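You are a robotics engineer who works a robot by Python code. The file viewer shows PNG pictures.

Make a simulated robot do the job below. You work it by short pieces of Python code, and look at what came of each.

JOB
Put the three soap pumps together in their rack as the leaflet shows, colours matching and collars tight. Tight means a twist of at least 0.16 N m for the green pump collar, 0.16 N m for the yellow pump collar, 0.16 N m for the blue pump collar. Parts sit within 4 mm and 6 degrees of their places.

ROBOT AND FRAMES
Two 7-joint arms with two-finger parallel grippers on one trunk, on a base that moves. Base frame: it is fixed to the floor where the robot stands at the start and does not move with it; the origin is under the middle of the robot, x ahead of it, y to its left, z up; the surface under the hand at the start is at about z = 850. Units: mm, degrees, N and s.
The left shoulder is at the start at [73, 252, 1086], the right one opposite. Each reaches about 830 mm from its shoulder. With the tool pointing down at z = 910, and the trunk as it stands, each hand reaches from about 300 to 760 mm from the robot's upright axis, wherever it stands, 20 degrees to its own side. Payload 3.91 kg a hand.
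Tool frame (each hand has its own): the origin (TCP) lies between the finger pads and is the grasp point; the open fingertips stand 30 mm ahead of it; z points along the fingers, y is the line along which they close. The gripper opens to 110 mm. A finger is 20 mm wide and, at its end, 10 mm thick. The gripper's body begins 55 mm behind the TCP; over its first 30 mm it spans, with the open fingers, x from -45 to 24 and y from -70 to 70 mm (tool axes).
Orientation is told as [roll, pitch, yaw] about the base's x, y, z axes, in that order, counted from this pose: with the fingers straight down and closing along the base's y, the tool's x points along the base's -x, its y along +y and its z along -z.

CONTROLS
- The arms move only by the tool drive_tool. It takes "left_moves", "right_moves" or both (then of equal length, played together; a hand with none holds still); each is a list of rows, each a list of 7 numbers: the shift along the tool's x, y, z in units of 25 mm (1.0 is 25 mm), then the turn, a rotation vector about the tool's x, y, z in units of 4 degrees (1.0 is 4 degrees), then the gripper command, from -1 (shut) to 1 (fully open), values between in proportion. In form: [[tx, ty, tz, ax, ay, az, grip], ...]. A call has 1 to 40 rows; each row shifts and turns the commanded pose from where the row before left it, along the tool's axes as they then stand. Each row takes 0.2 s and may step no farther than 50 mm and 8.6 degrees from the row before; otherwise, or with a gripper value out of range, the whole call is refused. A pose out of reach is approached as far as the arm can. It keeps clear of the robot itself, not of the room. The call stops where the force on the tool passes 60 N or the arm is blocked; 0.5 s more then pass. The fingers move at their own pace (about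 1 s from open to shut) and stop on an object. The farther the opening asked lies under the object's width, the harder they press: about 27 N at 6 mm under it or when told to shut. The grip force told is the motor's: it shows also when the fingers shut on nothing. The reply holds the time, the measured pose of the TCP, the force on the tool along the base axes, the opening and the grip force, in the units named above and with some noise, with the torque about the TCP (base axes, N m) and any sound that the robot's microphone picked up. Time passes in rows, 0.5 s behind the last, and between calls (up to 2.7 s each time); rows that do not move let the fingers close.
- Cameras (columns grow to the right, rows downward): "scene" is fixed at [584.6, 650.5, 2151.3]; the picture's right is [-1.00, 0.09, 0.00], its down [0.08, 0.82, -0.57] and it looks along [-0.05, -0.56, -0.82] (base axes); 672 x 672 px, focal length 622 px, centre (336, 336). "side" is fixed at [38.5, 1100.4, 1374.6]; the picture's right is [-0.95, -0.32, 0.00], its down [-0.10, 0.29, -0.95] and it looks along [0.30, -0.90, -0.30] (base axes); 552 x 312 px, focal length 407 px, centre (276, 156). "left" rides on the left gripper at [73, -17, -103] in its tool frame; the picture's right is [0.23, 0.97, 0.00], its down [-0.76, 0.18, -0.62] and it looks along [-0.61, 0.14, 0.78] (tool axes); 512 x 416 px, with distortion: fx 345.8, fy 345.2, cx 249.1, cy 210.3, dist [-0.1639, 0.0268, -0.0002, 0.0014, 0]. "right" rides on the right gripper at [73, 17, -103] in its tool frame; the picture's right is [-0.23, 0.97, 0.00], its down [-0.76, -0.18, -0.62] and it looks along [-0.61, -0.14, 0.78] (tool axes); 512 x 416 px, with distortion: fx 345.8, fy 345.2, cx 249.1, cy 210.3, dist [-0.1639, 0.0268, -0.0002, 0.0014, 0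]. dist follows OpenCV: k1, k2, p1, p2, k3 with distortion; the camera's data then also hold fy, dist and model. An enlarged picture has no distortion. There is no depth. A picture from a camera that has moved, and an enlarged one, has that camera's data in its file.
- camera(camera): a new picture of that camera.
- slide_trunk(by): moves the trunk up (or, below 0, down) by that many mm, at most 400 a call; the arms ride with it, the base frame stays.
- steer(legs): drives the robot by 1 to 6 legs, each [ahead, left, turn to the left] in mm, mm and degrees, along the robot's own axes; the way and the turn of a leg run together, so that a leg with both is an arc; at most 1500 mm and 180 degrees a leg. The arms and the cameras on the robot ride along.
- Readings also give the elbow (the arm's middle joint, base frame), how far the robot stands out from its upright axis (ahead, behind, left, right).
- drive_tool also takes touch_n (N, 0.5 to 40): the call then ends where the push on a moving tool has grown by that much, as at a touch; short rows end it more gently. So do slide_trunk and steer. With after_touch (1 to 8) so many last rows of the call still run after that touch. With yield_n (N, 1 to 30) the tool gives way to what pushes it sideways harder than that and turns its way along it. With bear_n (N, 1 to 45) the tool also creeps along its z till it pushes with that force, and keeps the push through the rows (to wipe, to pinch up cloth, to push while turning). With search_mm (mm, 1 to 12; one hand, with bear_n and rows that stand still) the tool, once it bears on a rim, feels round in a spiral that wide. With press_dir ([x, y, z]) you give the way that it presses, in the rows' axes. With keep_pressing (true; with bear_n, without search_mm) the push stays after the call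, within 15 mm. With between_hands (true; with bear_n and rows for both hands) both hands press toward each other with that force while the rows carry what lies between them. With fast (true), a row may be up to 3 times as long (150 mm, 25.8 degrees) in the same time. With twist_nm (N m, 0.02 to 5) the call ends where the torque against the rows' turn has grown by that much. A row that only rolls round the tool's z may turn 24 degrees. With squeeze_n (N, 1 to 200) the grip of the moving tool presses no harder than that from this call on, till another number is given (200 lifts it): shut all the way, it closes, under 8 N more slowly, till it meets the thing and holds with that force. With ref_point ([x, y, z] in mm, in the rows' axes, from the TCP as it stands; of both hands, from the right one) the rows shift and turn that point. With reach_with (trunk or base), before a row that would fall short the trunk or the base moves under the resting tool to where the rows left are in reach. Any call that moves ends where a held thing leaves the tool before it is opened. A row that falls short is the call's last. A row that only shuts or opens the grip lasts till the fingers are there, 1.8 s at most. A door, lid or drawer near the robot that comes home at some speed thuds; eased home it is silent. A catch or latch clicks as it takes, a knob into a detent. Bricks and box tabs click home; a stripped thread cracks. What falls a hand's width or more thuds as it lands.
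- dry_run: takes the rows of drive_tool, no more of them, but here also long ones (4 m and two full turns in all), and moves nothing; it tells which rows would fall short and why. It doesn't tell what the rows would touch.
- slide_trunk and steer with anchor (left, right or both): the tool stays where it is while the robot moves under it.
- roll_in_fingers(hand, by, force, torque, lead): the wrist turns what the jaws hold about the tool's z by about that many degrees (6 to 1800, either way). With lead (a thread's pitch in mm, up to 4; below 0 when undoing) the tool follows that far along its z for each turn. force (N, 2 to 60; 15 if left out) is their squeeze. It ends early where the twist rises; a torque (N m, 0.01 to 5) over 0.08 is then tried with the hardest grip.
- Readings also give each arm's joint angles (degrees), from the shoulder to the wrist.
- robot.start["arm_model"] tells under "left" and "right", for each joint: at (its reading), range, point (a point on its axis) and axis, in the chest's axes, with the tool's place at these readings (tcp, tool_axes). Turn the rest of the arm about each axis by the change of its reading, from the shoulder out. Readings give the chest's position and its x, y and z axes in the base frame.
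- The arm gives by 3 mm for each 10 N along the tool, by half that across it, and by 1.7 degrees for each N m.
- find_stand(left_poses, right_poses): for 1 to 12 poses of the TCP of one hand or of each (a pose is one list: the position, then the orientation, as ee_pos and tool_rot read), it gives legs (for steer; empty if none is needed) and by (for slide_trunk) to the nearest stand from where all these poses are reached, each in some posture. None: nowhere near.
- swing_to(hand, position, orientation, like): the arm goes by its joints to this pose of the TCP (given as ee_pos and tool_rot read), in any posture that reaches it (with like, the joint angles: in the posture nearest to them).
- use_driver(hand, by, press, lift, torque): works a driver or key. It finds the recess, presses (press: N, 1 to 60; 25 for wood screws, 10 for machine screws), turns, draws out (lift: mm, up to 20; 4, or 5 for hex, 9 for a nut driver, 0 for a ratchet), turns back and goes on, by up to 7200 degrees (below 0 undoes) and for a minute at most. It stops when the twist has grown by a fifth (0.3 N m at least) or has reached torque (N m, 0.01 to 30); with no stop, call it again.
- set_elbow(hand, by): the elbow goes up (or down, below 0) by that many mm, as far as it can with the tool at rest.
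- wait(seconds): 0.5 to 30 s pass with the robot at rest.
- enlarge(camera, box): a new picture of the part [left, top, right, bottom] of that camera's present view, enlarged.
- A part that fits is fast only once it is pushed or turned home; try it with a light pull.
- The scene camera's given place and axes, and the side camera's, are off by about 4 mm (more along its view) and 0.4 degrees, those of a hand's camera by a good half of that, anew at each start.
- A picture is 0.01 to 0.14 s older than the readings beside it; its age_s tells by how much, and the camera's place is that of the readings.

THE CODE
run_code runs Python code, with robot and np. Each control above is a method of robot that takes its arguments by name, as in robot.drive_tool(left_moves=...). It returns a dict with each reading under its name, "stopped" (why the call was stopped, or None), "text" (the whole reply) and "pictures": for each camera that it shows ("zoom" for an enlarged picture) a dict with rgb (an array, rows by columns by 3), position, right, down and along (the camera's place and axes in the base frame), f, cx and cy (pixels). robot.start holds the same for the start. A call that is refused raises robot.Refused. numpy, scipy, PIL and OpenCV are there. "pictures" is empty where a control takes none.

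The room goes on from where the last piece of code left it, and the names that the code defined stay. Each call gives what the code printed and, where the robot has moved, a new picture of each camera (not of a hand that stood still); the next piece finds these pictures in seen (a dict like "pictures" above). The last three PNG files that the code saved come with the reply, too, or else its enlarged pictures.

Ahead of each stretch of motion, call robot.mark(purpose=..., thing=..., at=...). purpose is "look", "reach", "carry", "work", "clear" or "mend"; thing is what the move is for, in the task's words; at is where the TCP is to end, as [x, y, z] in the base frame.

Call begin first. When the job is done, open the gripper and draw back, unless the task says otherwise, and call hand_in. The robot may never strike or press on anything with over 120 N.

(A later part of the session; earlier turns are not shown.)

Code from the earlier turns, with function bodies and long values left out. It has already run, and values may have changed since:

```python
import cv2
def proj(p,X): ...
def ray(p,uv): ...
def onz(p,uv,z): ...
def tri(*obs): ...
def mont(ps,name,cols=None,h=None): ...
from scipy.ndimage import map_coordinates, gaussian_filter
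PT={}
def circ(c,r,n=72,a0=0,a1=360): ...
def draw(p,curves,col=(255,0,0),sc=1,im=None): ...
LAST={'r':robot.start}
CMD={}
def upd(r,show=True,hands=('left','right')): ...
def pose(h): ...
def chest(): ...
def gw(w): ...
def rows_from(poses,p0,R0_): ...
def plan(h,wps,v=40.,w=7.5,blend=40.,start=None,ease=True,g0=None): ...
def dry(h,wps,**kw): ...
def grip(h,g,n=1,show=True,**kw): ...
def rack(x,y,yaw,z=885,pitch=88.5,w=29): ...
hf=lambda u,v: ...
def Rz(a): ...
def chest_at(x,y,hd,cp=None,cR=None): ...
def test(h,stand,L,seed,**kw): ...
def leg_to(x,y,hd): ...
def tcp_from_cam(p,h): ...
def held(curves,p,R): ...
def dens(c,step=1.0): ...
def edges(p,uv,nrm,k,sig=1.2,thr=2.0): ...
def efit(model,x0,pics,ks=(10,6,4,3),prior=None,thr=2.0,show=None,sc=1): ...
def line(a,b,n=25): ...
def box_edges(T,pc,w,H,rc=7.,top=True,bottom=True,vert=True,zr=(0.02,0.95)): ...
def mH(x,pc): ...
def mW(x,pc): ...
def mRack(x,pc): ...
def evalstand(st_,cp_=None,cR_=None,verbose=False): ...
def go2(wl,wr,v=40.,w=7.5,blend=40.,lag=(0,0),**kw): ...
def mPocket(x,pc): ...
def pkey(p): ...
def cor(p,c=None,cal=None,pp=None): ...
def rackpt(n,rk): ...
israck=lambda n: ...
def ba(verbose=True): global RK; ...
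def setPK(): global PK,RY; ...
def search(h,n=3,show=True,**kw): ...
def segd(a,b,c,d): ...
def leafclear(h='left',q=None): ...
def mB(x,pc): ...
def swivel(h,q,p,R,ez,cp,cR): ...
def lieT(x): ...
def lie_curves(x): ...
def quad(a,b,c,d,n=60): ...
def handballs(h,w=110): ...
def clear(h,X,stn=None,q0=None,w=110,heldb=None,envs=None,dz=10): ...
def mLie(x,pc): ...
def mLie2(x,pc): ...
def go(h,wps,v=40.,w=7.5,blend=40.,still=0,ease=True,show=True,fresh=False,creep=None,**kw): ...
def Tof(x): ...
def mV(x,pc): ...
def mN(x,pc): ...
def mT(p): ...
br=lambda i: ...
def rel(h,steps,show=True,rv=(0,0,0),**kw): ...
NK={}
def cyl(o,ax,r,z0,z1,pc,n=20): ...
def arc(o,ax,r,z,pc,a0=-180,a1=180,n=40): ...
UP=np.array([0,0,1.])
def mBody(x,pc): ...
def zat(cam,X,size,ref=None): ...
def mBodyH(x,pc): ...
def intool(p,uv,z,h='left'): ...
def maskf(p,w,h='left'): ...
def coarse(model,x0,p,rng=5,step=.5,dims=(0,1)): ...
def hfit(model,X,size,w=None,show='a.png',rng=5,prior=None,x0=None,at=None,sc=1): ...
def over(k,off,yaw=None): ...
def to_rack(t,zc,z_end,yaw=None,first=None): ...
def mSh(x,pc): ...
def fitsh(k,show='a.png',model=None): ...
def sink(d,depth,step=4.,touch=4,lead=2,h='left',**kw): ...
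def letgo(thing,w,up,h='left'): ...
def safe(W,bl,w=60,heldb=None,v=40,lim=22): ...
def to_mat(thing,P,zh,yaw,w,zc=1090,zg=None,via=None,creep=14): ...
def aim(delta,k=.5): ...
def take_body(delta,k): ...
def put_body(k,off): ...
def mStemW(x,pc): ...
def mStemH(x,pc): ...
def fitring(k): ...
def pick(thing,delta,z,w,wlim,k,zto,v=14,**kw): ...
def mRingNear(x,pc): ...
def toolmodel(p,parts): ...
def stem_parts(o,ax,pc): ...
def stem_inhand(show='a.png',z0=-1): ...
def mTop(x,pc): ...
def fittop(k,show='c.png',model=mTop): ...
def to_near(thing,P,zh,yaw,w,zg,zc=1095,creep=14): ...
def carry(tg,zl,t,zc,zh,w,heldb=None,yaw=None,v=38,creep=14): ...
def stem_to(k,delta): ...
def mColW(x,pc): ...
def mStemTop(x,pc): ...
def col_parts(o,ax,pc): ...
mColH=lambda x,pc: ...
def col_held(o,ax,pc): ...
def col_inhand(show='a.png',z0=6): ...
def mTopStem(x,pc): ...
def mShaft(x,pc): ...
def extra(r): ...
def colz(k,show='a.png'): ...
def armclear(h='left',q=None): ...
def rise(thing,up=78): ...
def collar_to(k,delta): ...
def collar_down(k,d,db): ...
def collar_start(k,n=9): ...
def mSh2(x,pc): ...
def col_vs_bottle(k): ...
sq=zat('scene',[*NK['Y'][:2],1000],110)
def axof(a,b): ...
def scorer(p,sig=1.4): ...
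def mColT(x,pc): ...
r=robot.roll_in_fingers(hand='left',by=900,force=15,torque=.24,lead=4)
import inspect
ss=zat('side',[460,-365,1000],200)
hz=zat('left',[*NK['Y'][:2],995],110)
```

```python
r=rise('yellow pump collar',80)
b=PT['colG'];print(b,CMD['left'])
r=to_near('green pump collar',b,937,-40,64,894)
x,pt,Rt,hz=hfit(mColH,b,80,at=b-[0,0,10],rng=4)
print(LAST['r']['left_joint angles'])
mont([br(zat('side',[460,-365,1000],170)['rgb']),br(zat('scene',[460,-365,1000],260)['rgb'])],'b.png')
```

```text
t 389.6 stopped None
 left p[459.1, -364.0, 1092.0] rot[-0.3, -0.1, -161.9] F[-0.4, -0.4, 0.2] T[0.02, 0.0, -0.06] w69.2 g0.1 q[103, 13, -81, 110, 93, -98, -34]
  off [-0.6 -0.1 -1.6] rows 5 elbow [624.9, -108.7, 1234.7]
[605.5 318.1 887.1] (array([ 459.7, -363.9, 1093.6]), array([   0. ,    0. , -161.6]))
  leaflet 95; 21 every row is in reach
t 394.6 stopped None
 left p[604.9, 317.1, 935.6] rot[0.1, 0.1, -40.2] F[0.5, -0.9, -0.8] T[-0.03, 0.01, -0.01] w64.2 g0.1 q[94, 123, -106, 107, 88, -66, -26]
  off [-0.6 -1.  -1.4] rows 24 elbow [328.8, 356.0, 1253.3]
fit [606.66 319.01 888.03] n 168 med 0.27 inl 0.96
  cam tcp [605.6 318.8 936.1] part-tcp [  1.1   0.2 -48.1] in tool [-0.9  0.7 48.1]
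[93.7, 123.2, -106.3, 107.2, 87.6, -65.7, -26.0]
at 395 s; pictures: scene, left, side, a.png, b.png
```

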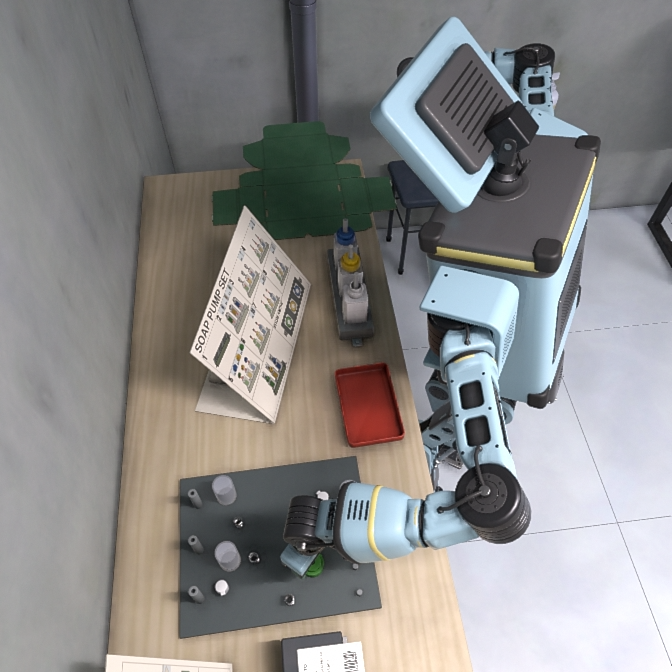

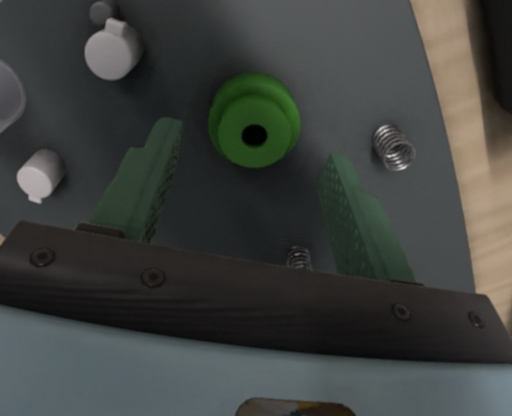

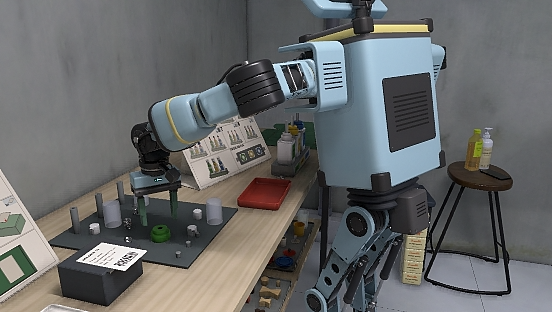

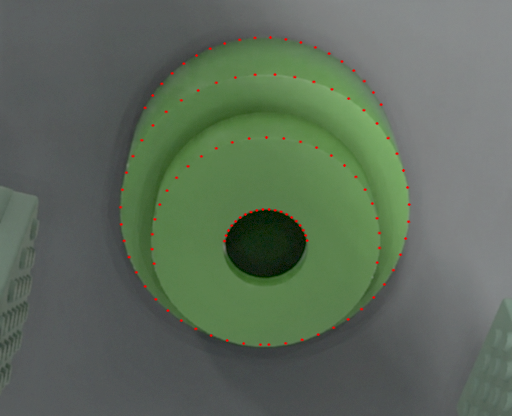

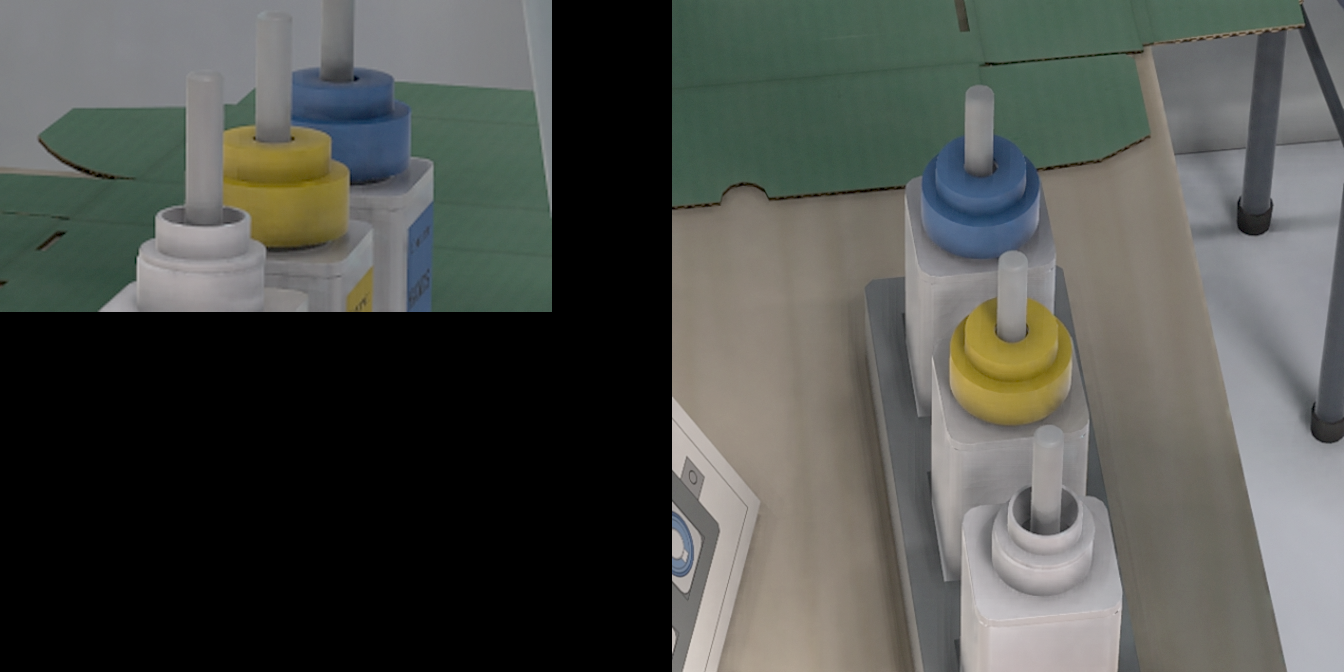

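```python
xg,ptg=x.copy(),pt.copy()
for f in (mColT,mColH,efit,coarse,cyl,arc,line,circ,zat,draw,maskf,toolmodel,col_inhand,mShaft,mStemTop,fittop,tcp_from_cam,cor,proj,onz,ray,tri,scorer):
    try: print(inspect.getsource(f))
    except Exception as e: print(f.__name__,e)
print(PT)
H1={}
for n,X,s in (('sp3',[651,381,872],60),('hd2',[539.5,275.3,870],60),('hd1',[572.7,186.8,870],60),('sp2',[718,297,875],60)):
    H1[n]=zat('left',X,s)
mont([br(H1[n]['rgb']) for n in H1],'a.png',2)
```

```text
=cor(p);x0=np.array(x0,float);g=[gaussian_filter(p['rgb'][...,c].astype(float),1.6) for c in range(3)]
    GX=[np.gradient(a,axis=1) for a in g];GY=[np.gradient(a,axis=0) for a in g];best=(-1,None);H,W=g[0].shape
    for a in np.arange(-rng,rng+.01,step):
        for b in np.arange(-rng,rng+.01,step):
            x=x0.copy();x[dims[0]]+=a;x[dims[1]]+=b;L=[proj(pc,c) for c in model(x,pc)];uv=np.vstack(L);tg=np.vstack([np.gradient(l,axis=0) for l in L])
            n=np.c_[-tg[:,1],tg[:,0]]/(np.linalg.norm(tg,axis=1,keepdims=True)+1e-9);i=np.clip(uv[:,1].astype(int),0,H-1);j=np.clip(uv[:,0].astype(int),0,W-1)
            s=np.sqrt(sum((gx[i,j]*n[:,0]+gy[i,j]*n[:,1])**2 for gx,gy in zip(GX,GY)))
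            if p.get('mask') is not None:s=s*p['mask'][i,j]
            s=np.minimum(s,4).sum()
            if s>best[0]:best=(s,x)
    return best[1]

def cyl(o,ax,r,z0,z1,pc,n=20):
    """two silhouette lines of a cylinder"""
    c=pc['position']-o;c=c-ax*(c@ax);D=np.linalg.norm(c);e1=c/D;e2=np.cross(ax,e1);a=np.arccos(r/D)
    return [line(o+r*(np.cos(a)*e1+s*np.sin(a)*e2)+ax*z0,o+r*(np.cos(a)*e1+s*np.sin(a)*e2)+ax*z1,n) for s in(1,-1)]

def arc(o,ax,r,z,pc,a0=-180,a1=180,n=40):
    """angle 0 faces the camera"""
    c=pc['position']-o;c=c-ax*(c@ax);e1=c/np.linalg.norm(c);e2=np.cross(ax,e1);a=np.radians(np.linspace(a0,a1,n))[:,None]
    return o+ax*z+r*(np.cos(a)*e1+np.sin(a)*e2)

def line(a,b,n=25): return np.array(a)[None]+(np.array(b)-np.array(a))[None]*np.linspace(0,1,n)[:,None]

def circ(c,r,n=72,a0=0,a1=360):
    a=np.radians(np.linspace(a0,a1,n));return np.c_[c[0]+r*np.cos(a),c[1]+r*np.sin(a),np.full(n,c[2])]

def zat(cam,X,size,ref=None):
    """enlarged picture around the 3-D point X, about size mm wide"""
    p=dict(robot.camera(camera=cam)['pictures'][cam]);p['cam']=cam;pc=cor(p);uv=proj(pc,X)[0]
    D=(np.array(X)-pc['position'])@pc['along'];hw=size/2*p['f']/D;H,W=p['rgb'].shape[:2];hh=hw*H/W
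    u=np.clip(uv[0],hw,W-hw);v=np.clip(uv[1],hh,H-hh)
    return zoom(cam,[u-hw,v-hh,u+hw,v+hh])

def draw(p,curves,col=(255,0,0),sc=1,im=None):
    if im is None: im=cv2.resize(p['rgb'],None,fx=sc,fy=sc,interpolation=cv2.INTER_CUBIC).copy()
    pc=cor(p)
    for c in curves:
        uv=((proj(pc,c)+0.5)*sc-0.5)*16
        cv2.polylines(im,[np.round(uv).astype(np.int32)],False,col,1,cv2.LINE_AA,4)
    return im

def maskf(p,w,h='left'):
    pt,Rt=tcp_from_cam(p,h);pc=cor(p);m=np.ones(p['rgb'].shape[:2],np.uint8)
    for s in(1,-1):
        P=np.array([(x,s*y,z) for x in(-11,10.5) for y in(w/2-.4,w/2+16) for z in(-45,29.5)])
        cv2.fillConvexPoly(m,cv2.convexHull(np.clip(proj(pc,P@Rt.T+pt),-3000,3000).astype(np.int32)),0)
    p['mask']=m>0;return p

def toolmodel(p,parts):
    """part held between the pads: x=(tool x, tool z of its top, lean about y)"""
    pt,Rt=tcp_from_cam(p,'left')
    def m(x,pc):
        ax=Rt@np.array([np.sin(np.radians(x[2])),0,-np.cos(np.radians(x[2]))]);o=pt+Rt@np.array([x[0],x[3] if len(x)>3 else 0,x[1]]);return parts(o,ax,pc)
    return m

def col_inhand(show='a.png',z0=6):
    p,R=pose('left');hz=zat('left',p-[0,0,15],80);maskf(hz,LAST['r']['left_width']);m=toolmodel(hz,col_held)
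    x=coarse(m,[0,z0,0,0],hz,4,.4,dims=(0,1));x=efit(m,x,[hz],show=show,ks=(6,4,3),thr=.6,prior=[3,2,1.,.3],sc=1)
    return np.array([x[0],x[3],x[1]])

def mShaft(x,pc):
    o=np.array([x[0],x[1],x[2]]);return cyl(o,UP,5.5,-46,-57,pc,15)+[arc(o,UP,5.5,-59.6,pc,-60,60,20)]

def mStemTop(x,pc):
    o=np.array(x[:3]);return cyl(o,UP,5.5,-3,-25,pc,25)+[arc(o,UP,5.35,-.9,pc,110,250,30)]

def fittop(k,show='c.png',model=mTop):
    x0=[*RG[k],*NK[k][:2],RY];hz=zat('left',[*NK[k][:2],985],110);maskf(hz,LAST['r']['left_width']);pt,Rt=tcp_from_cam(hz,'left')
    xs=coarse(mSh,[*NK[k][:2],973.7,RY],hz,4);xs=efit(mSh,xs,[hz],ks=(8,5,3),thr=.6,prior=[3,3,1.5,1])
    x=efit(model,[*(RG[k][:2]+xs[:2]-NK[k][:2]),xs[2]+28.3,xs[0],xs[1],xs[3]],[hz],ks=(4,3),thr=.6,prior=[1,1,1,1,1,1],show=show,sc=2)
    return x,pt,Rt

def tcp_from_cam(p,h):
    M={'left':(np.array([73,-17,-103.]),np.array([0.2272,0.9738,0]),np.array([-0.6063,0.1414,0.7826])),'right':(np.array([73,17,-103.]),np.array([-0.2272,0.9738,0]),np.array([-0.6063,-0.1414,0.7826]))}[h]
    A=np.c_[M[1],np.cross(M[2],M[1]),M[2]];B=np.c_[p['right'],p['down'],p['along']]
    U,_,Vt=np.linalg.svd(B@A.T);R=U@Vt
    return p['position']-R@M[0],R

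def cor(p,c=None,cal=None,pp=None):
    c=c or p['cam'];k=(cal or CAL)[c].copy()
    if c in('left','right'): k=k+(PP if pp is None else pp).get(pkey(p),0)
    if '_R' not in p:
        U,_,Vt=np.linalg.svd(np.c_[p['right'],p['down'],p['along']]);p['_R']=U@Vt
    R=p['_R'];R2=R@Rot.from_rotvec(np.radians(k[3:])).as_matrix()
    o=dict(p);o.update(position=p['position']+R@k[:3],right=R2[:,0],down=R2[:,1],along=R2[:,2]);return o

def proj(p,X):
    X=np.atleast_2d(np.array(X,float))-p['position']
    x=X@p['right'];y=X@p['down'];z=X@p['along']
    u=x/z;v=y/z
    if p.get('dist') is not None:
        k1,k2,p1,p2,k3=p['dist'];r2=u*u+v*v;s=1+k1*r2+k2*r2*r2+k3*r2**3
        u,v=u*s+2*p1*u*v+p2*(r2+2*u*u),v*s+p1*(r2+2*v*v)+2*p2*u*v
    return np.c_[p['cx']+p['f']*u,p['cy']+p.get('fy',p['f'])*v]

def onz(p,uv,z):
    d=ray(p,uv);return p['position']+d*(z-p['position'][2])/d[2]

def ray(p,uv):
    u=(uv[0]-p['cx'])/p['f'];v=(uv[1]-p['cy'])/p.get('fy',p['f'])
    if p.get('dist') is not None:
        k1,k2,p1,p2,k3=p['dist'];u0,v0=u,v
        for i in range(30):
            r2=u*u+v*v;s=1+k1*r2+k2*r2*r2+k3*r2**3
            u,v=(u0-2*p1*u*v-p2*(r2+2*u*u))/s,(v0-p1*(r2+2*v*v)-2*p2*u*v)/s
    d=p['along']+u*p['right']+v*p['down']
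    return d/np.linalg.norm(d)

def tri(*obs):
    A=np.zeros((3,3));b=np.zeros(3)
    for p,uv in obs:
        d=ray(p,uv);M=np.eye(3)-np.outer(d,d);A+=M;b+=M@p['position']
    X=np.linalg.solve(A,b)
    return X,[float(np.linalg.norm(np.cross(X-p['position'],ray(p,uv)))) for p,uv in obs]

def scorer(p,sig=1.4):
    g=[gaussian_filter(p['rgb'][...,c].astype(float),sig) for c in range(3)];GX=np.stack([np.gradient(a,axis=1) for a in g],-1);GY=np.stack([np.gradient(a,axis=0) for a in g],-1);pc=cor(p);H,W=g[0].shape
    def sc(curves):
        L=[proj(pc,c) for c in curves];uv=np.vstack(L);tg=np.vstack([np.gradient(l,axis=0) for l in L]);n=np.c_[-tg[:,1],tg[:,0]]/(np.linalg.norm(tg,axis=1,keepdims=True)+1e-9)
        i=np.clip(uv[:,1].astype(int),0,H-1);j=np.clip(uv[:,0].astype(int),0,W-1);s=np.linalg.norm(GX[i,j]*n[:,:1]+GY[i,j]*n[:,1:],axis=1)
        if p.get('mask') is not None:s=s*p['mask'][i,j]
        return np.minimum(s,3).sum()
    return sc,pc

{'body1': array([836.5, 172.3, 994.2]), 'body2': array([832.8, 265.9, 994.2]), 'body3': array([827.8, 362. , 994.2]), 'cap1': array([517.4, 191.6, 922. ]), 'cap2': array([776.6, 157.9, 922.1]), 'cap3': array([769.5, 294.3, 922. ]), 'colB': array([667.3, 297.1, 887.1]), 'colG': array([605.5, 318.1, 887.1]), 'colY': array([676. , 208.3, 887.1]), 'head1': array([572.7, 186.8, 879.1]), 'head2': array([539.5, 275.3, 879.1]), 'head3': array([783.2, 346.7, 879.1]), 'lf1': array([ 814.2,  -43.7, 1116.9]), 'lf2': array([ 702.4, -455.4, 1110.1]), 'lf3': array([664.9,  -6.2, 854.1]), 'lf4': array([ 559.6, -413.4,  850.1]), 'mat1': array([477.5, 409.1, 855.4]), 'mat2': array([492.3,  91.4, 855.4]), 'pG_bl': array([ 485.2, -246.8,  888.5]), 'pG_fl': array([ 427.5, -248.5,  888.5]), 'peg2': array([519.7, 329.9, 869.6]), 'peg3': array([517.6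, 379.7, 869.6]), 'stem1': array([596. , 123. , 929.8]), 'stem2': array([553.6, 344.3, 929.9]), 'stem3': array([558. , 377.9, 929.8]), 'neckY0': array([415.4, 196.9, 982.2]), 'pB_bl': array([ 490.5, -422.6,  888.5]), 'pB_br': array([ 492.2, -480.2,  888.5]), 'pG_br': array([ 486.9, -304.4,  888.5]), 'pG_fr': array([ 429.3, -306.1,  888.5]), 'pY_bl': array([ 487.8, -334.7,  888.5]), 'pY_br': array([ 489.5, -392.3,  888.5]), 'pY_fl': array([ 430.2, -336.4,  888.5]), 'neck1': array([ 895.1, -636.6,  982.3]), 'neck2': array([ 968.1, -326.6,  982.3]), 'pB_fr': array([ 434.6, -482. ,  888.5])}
at 395 s; pictures: a.png
```

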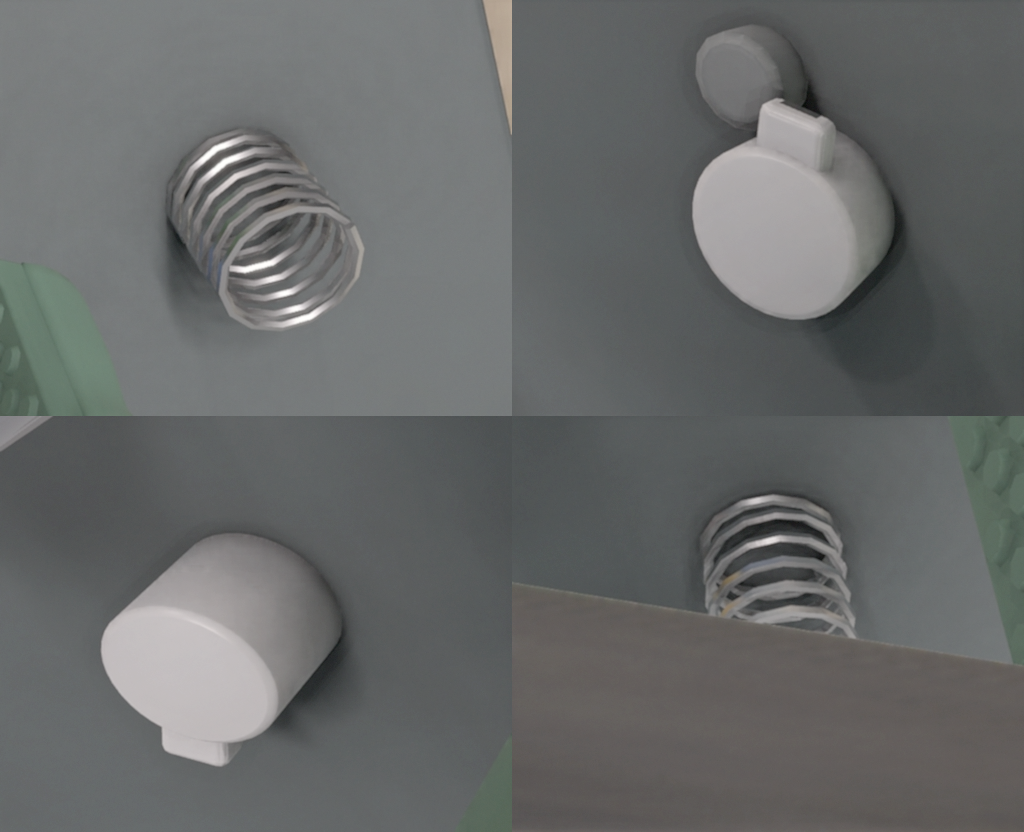

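```python
d,db,offC=collar_to('G',xg-ptg);print(d,db,offC)
```

```text
t 396.4 stopped None
 left p[605.3, 317.9, 893.4] rot[0.2, -0.1, -39.9] F[0.5, 0.5, -0.7] T[0.01, -0.03, 0.02] w55.4 g0.0 q[95, 120, -114, 104, 86, -59, -25]
  off [-1.   0.1 -0.6] rows 5 elbow [343.1, 355.4, 1244.8]
t 397.2 stopped None
 left p[605.2, 318.0, 893.3] rot[0.2, -0.1, -39.9] F[0.9, 0.0, 0.4] T[0.01, 0.0, 0.03] w46.2 g27.4 q[95, 120, -114, 104, 86, -59, -25]
fit [ 0.07  5.02 -0.17 -0.08] n 123 med 0.35 inl 0.98
  leaflet 127; 23 every row is in reach
t 402.7 stopped None
 left p[457.6, -276.9, 1098.5] rot[0.1, 0.2, -88.3] F[0.2, -0.5, -0.1] T[0.02, 0.01, 0.01] w46.2 g27.1 q[106, 26, -82, 128, 97, -96, 45]
  off [ 0.7 -0.2 -2.5] rows 26 elbow [641.4, -36.2, 1254.4]
fit [-0.42  5.96 -0.43 -0.02] n 118 med 0.33 inl 0.96
fit [ 456.97 -278.17  974.24    1.42] n 181 med 0.22 inl 0.95
fit [ 456.44 -278.16 1002.74  456.97 -278.12    1.44] n 238 med 0.33 inl 0.94
fit [ 456.1  -278.16 1045.74] n 47 med 0.29 inl 1.00
bottle-hole [-0.3 -0.2] ring-hole [-0.8 -0.2] shaft-hole [-1.1 -0.2] hole over stem top 46.77029496799878
[-1.1 -0.2] [-0.3 -0.2] [-0.4 -0.   6. ]
at 403 s; pictures: scene, left, side, a.png, b.png, c.png
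```

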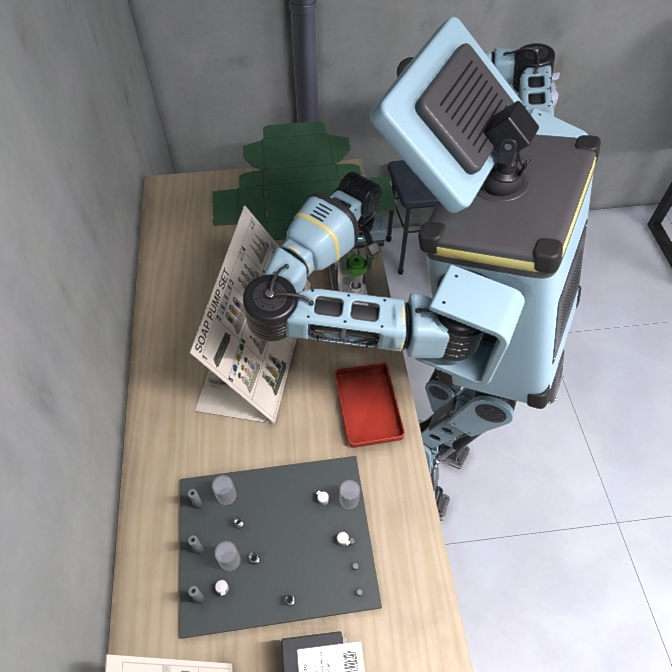

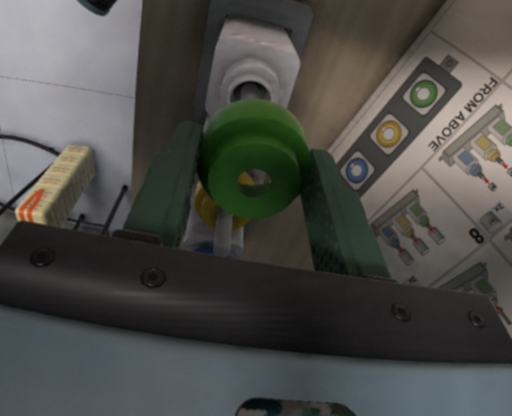

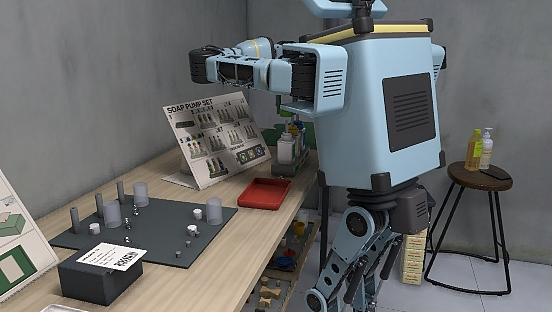

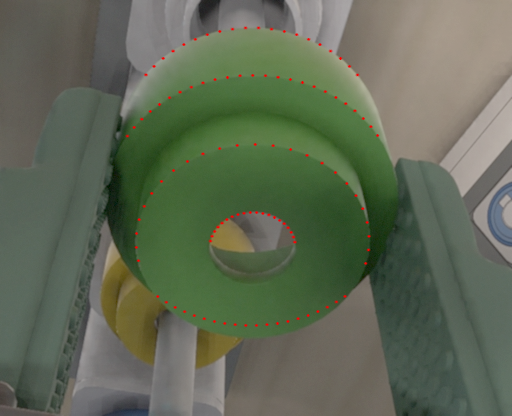

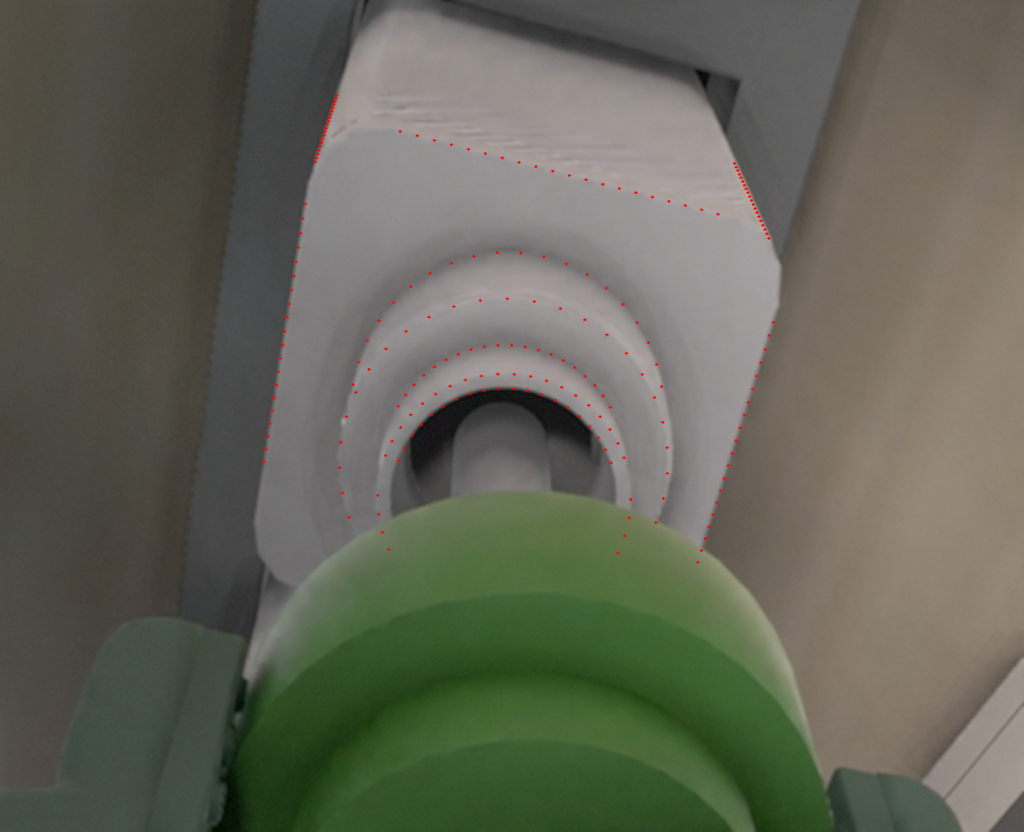

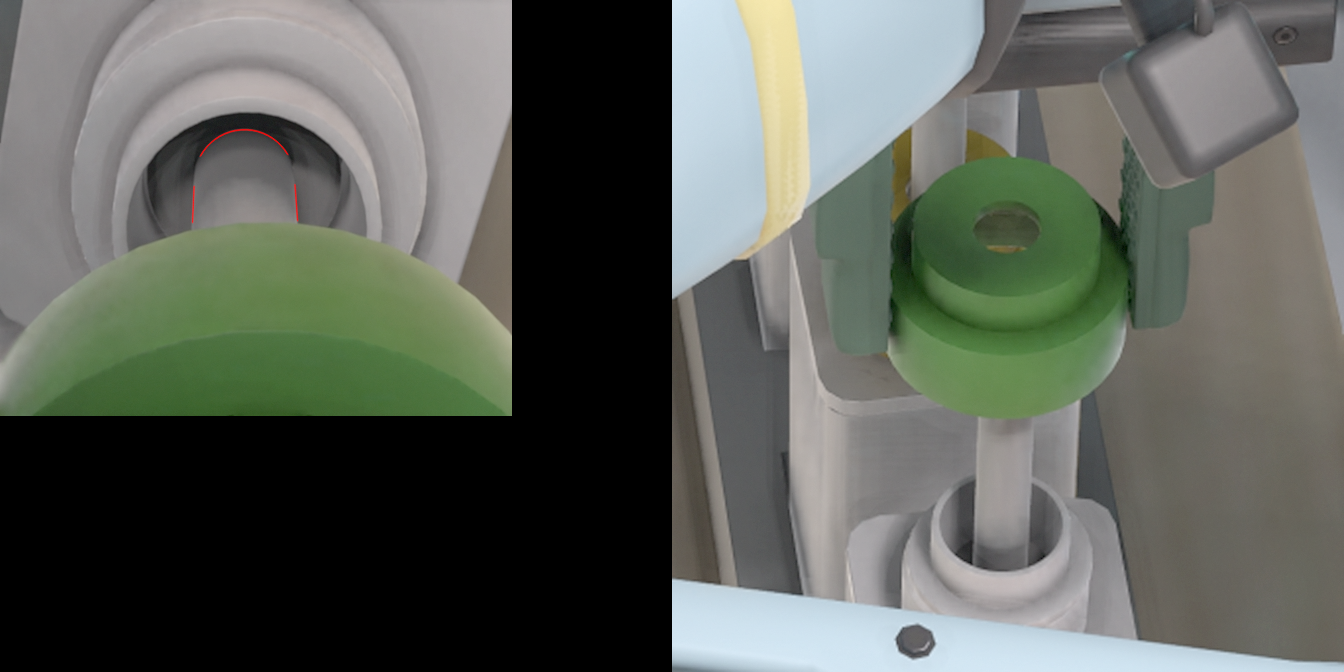

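```python
z=collar_down('G',np.array([-1.0,-0.2]),np.array([-0.6,-0.2]));print(z)
```

```text
t 407.2 stopped stopped in row 20 (left hand): the force on the tool changed by as much as was asked; the commanded pose now lies on the row's line, as far along as the tool got
 left p[456.4, -278.0, 1024.0] rot[0.2, 0.2, -88.3] F[0.8, 1.1, 0.5] T[0.04, -0.05, -0.01] w46.2 g26.8 q[98, 26, -90, 128, 85, -92, 44]
1024.0
at 407 s; pictures: scene, left, side, a.png
```

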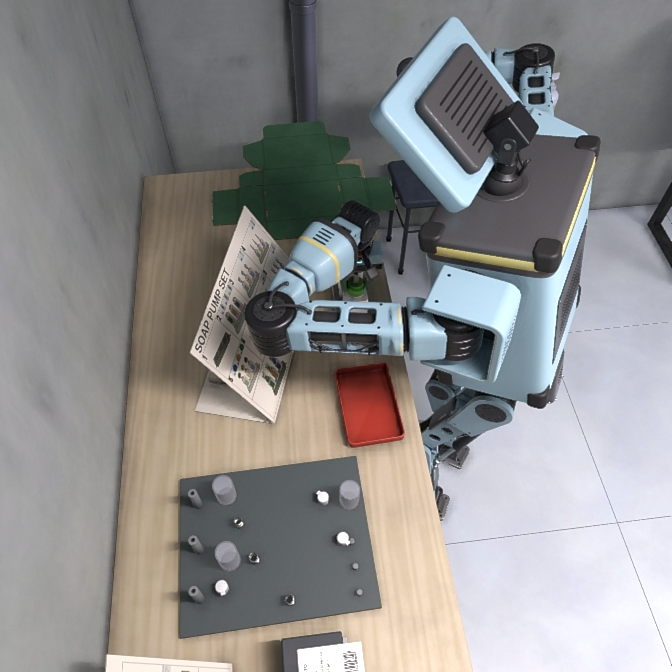

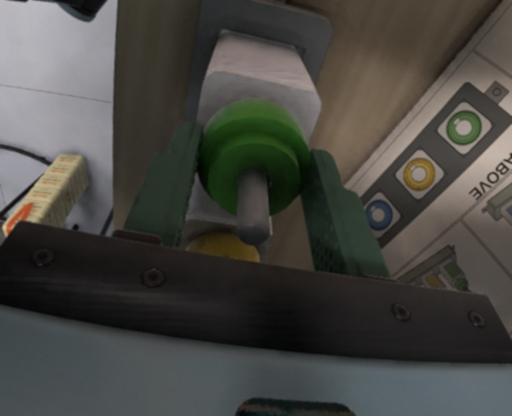

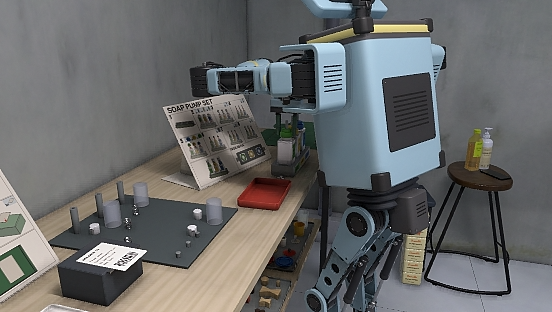

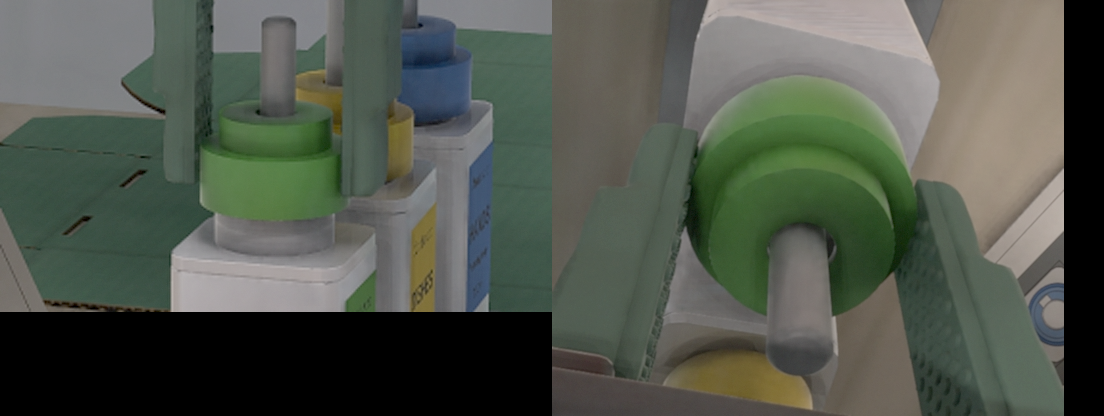

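```python
dd=col_vs_bottle('G')
```

```text
fit [ 0.42  3.79  0.01 -0.2 ] n 122 med 0.39 inl 0.94
fit [ 455.5  -279.55  973.61    1.83] n 136 med 0.12 inl 0.93
bottle-collar [ 0.2 -0.8] collar top over shoulder 44.1
at 407 s; pictures: a.png, b.png
```

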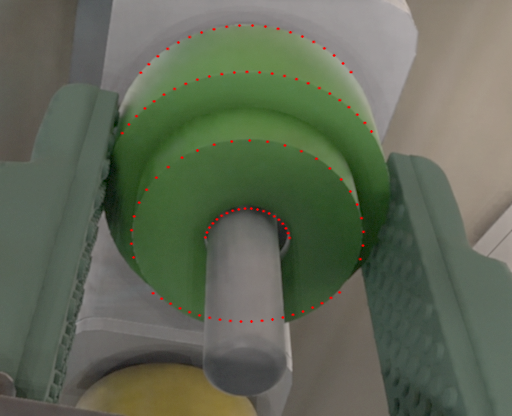

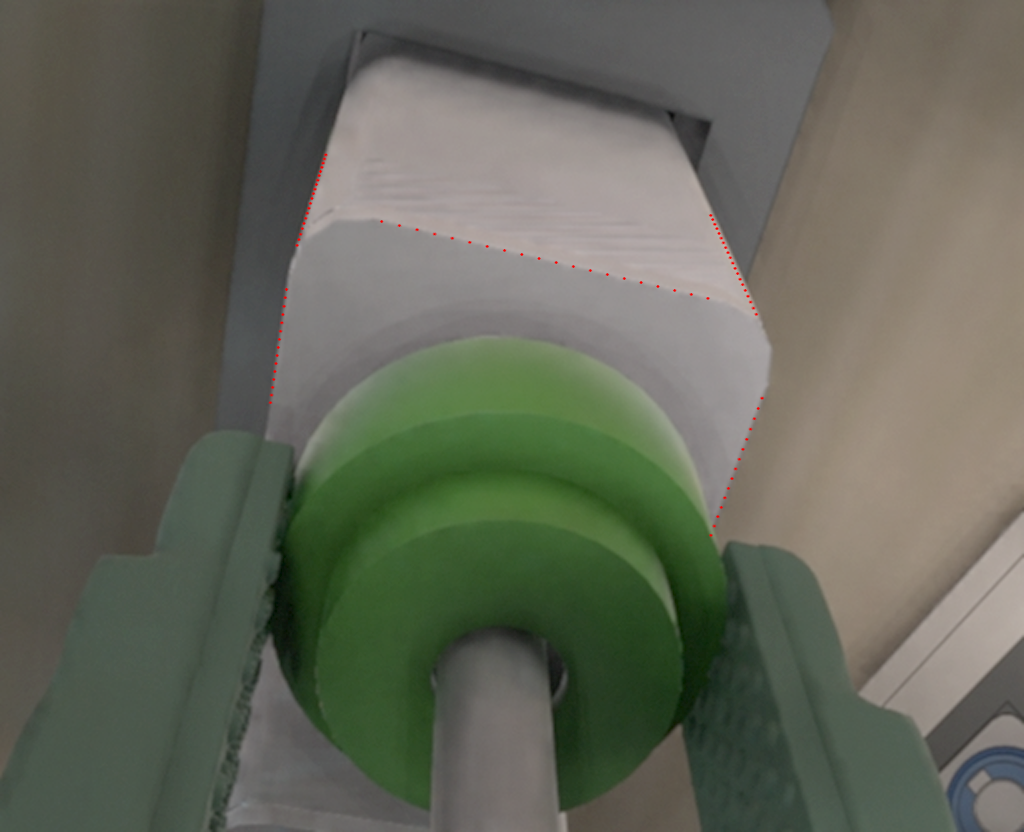

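```python
ss=zat('side',[*NK['G'][:2],995],110);pc=cor(ss)
o=np.array([*NK['G'][:2],0.])
im=draw(ss,[arc(o,UP,19.5,973.7,pc,-90,90),arc(o,UP,23.67,1016.8-28.75,pc,-90,90),arc(o,UP,17.86,1016.8,pc)],sc=2)
mont([br(im)],'a.png')
```

```text
at 407 s; pictures: a.png
```

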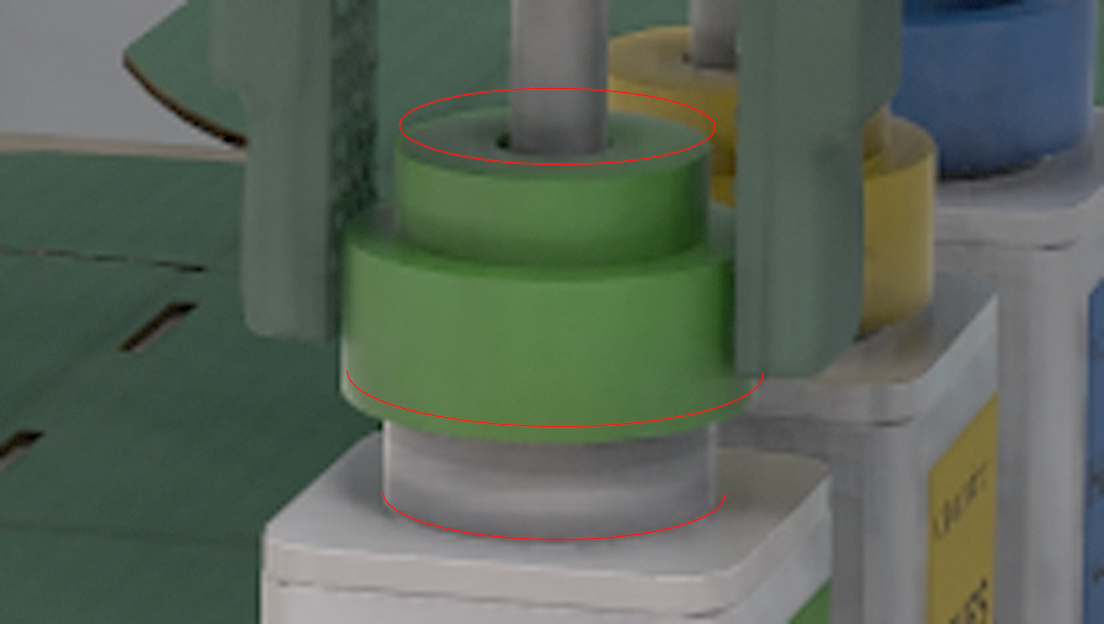

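```python
r=collar_start('G')
p=pose('left')[0]
ss=zat('side',[*NK['G'][:2],995],110);sc_=zat('scene',[*NK['G'][:2],1000],110);hz=zat('left',p-[0,0,20],80);maskf(hz,LAST['r']['left_width'])
mont([br(ss['rgb']),br(sc_['rgb'])],'a.png')
```

```text
t 409.8 stopped None
 left p[455.8, -278.9, 1021.3] rot[-0.1, -0.2, 91.7] F[1.3, 2.0, 2.9] T[0.12, -0.04, 0.03] w46.2 g26.8 q[100, 26, -92, 128, 86, -89, -136]
   ["left joints allow a turn about the tool's z of: [30.0, -310.0]"]
elbow [ 643.  -33. 1219.] fore-leaflet 125 upper-leaflet 139 lowest 1147
at 410 s; pictures: scene, left, side, b.png, a.png
```

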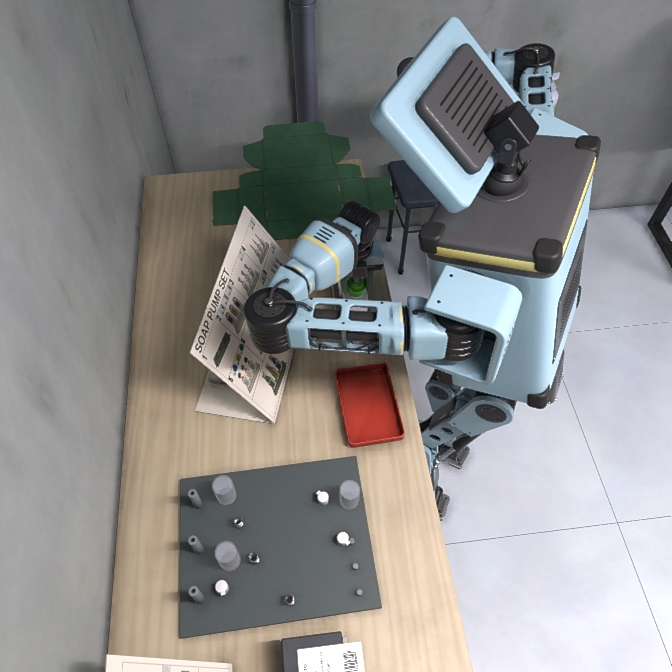

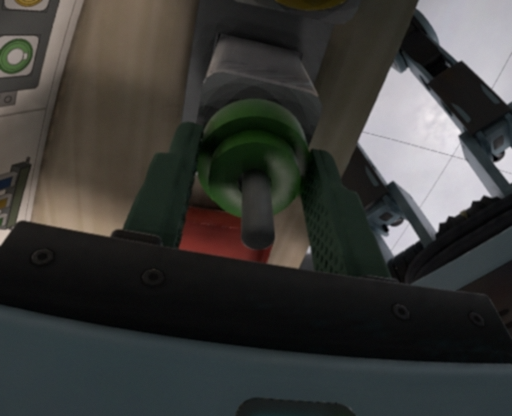

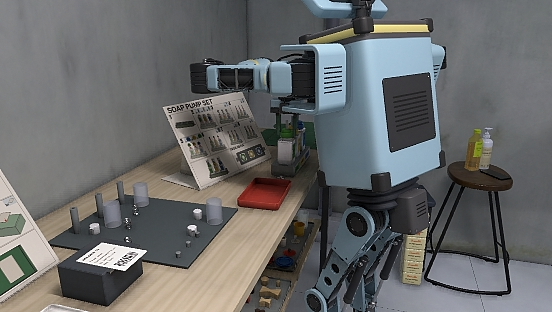

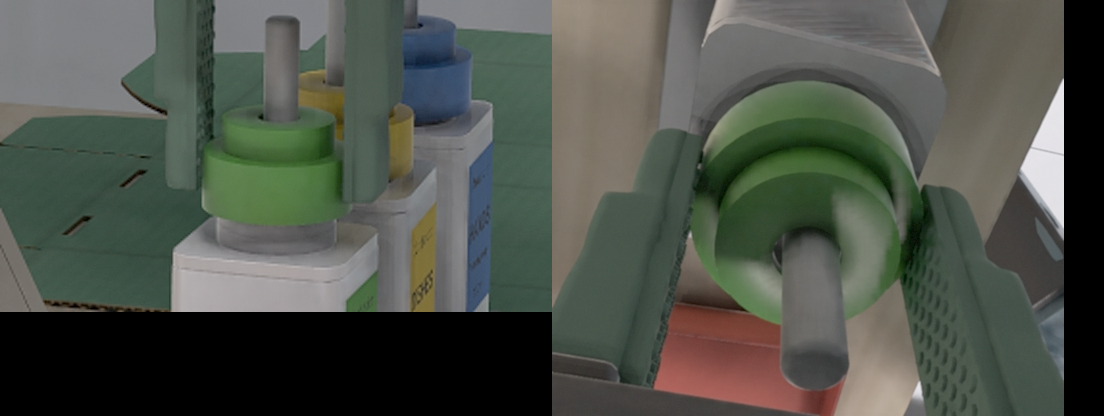

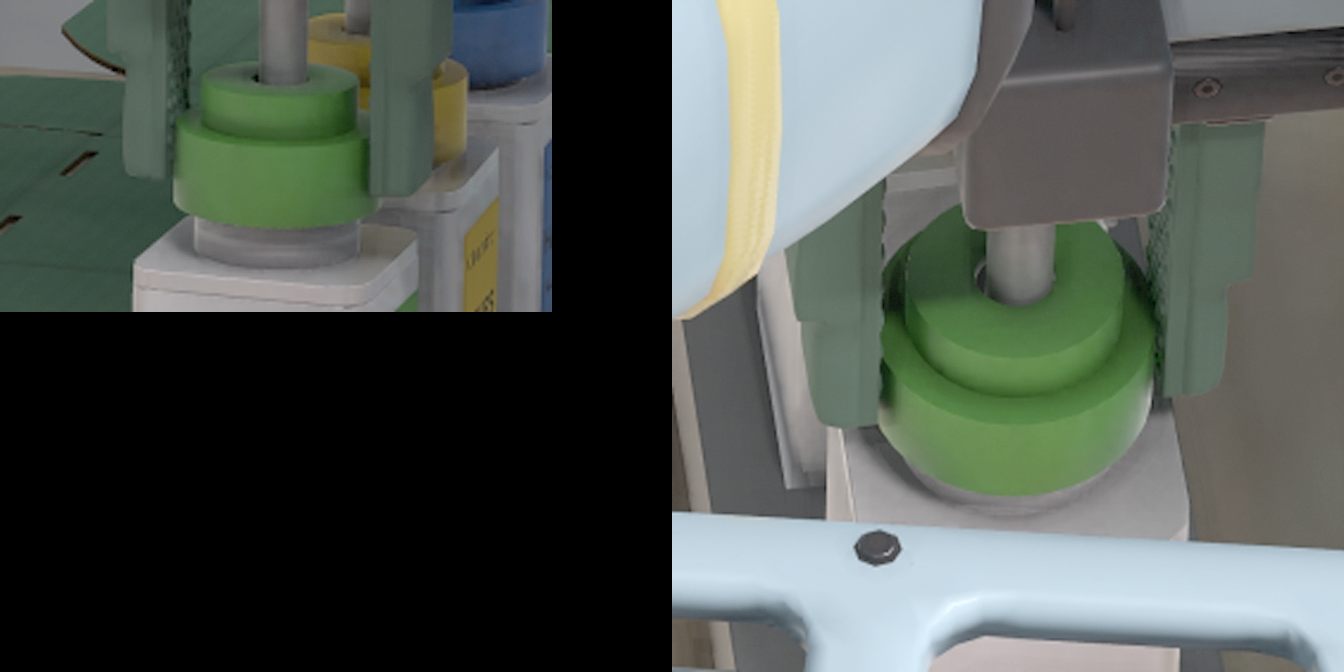

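```python
r=robot.roll_in_fingers(hand='left',by=1000,force=15,torque=.24,lead=4);upd(r,hands=('left',));armclear()
print('\n'.join(r['text'].split('\n')[-4:]))
ss=zat('side',[460,-330,1000],170);hz=zat('left',[*NK['G'][:2],995],110);mont([br(ss['rgb']),br(hz['rgb'])],'a.png')
```

```text
t 465.0 stopped the twist at the wrist rose to the torque asked for
 left p[456.8, -277.2, 1015.2] rot[-0.1, 0.0, 139.7] F[0.1, 0.0, 0.1] T[-0.03, -0.02, -0.04] w70.2 g0.1 q[87, 26, -82, 128, 80, -100, -89]
elbow [ 634.  -29. 1158.] fore-leaflet 102 upper-leaflet 116 lowest 1086
chest axes: [[0.8397, -0.4943, -0.2248], [0.5073, 0.8618, 0.0], [0.1937, -0.114, 0.9744]]
fingers rolled: 681.0
strokes: 6
stopped: the twist at the wrist rose to the torque asked for
at 465 s; pictures: scene, left, side, a.png
```

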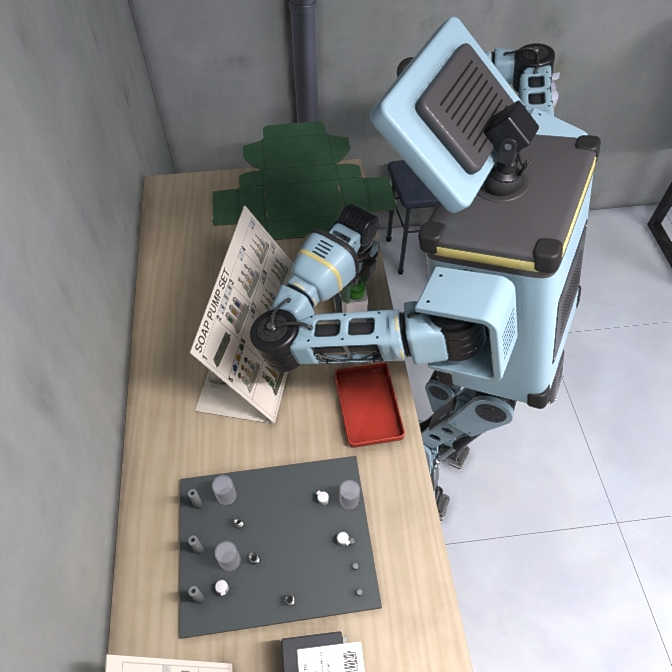

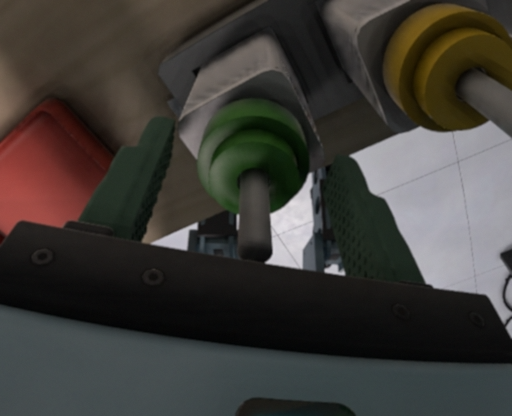

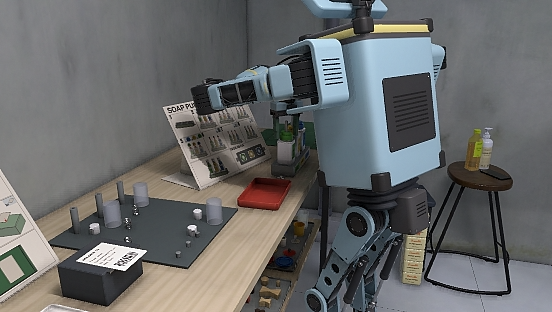

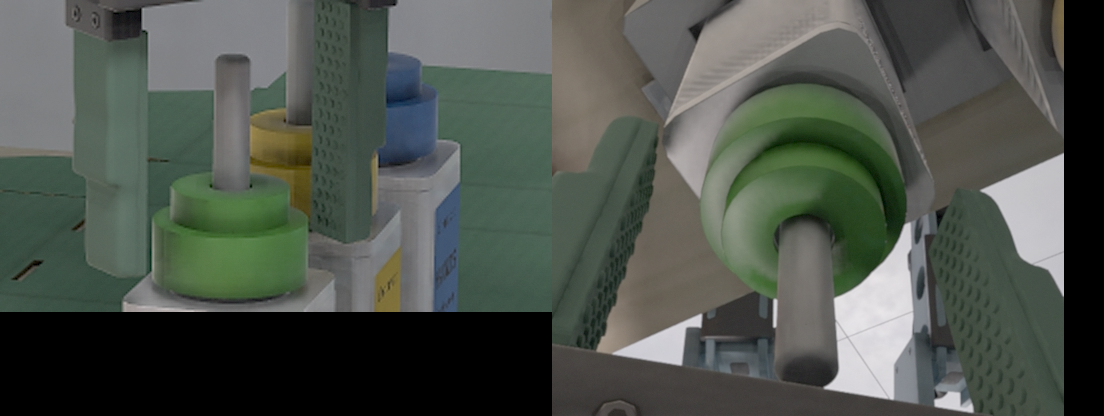

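```python
SP0={1:[749,221,872],2:[718,297,872],3:[651,381,872]}
SS={k:(zat('scene',v,110),zat('side',v,110)) for k,v in SP0.items()}
def mSp(x,pc):
    o=np.array([x[0],x[1],0.]);return cyl(o,UP,x[2],858,x[3],pc)+[arc(o,UP,x[2],x[3],pc),arc(o,UP,x[2],858,pc,-90,90)]
ims=[]
for k in SP0:
    for p in SS[k]:
        im=draw(p,mSp([*SP0[k][:2],8.7,886],cor(p)));ims.append(br(cv2.resize(im,(480,int(480*im.shape[0]/im.shape[1])))))
mont(ims[0::2]+ims[1::2],'a.png',3)
p=H1['sp3'];mont([br(draw(p,mSp([651,381,8.7,886],cor(p)),sc=2))],'b.png')
lz=zat('side',[700,-150,980],420);mont([cv2.resize(lz['rgb'],None,fx=2,fy=2,interpolation=cv2.INTER_CUBIC)],'c.png')
```

```text
at 465 s; pictures: a.png, b.png, c.png
```

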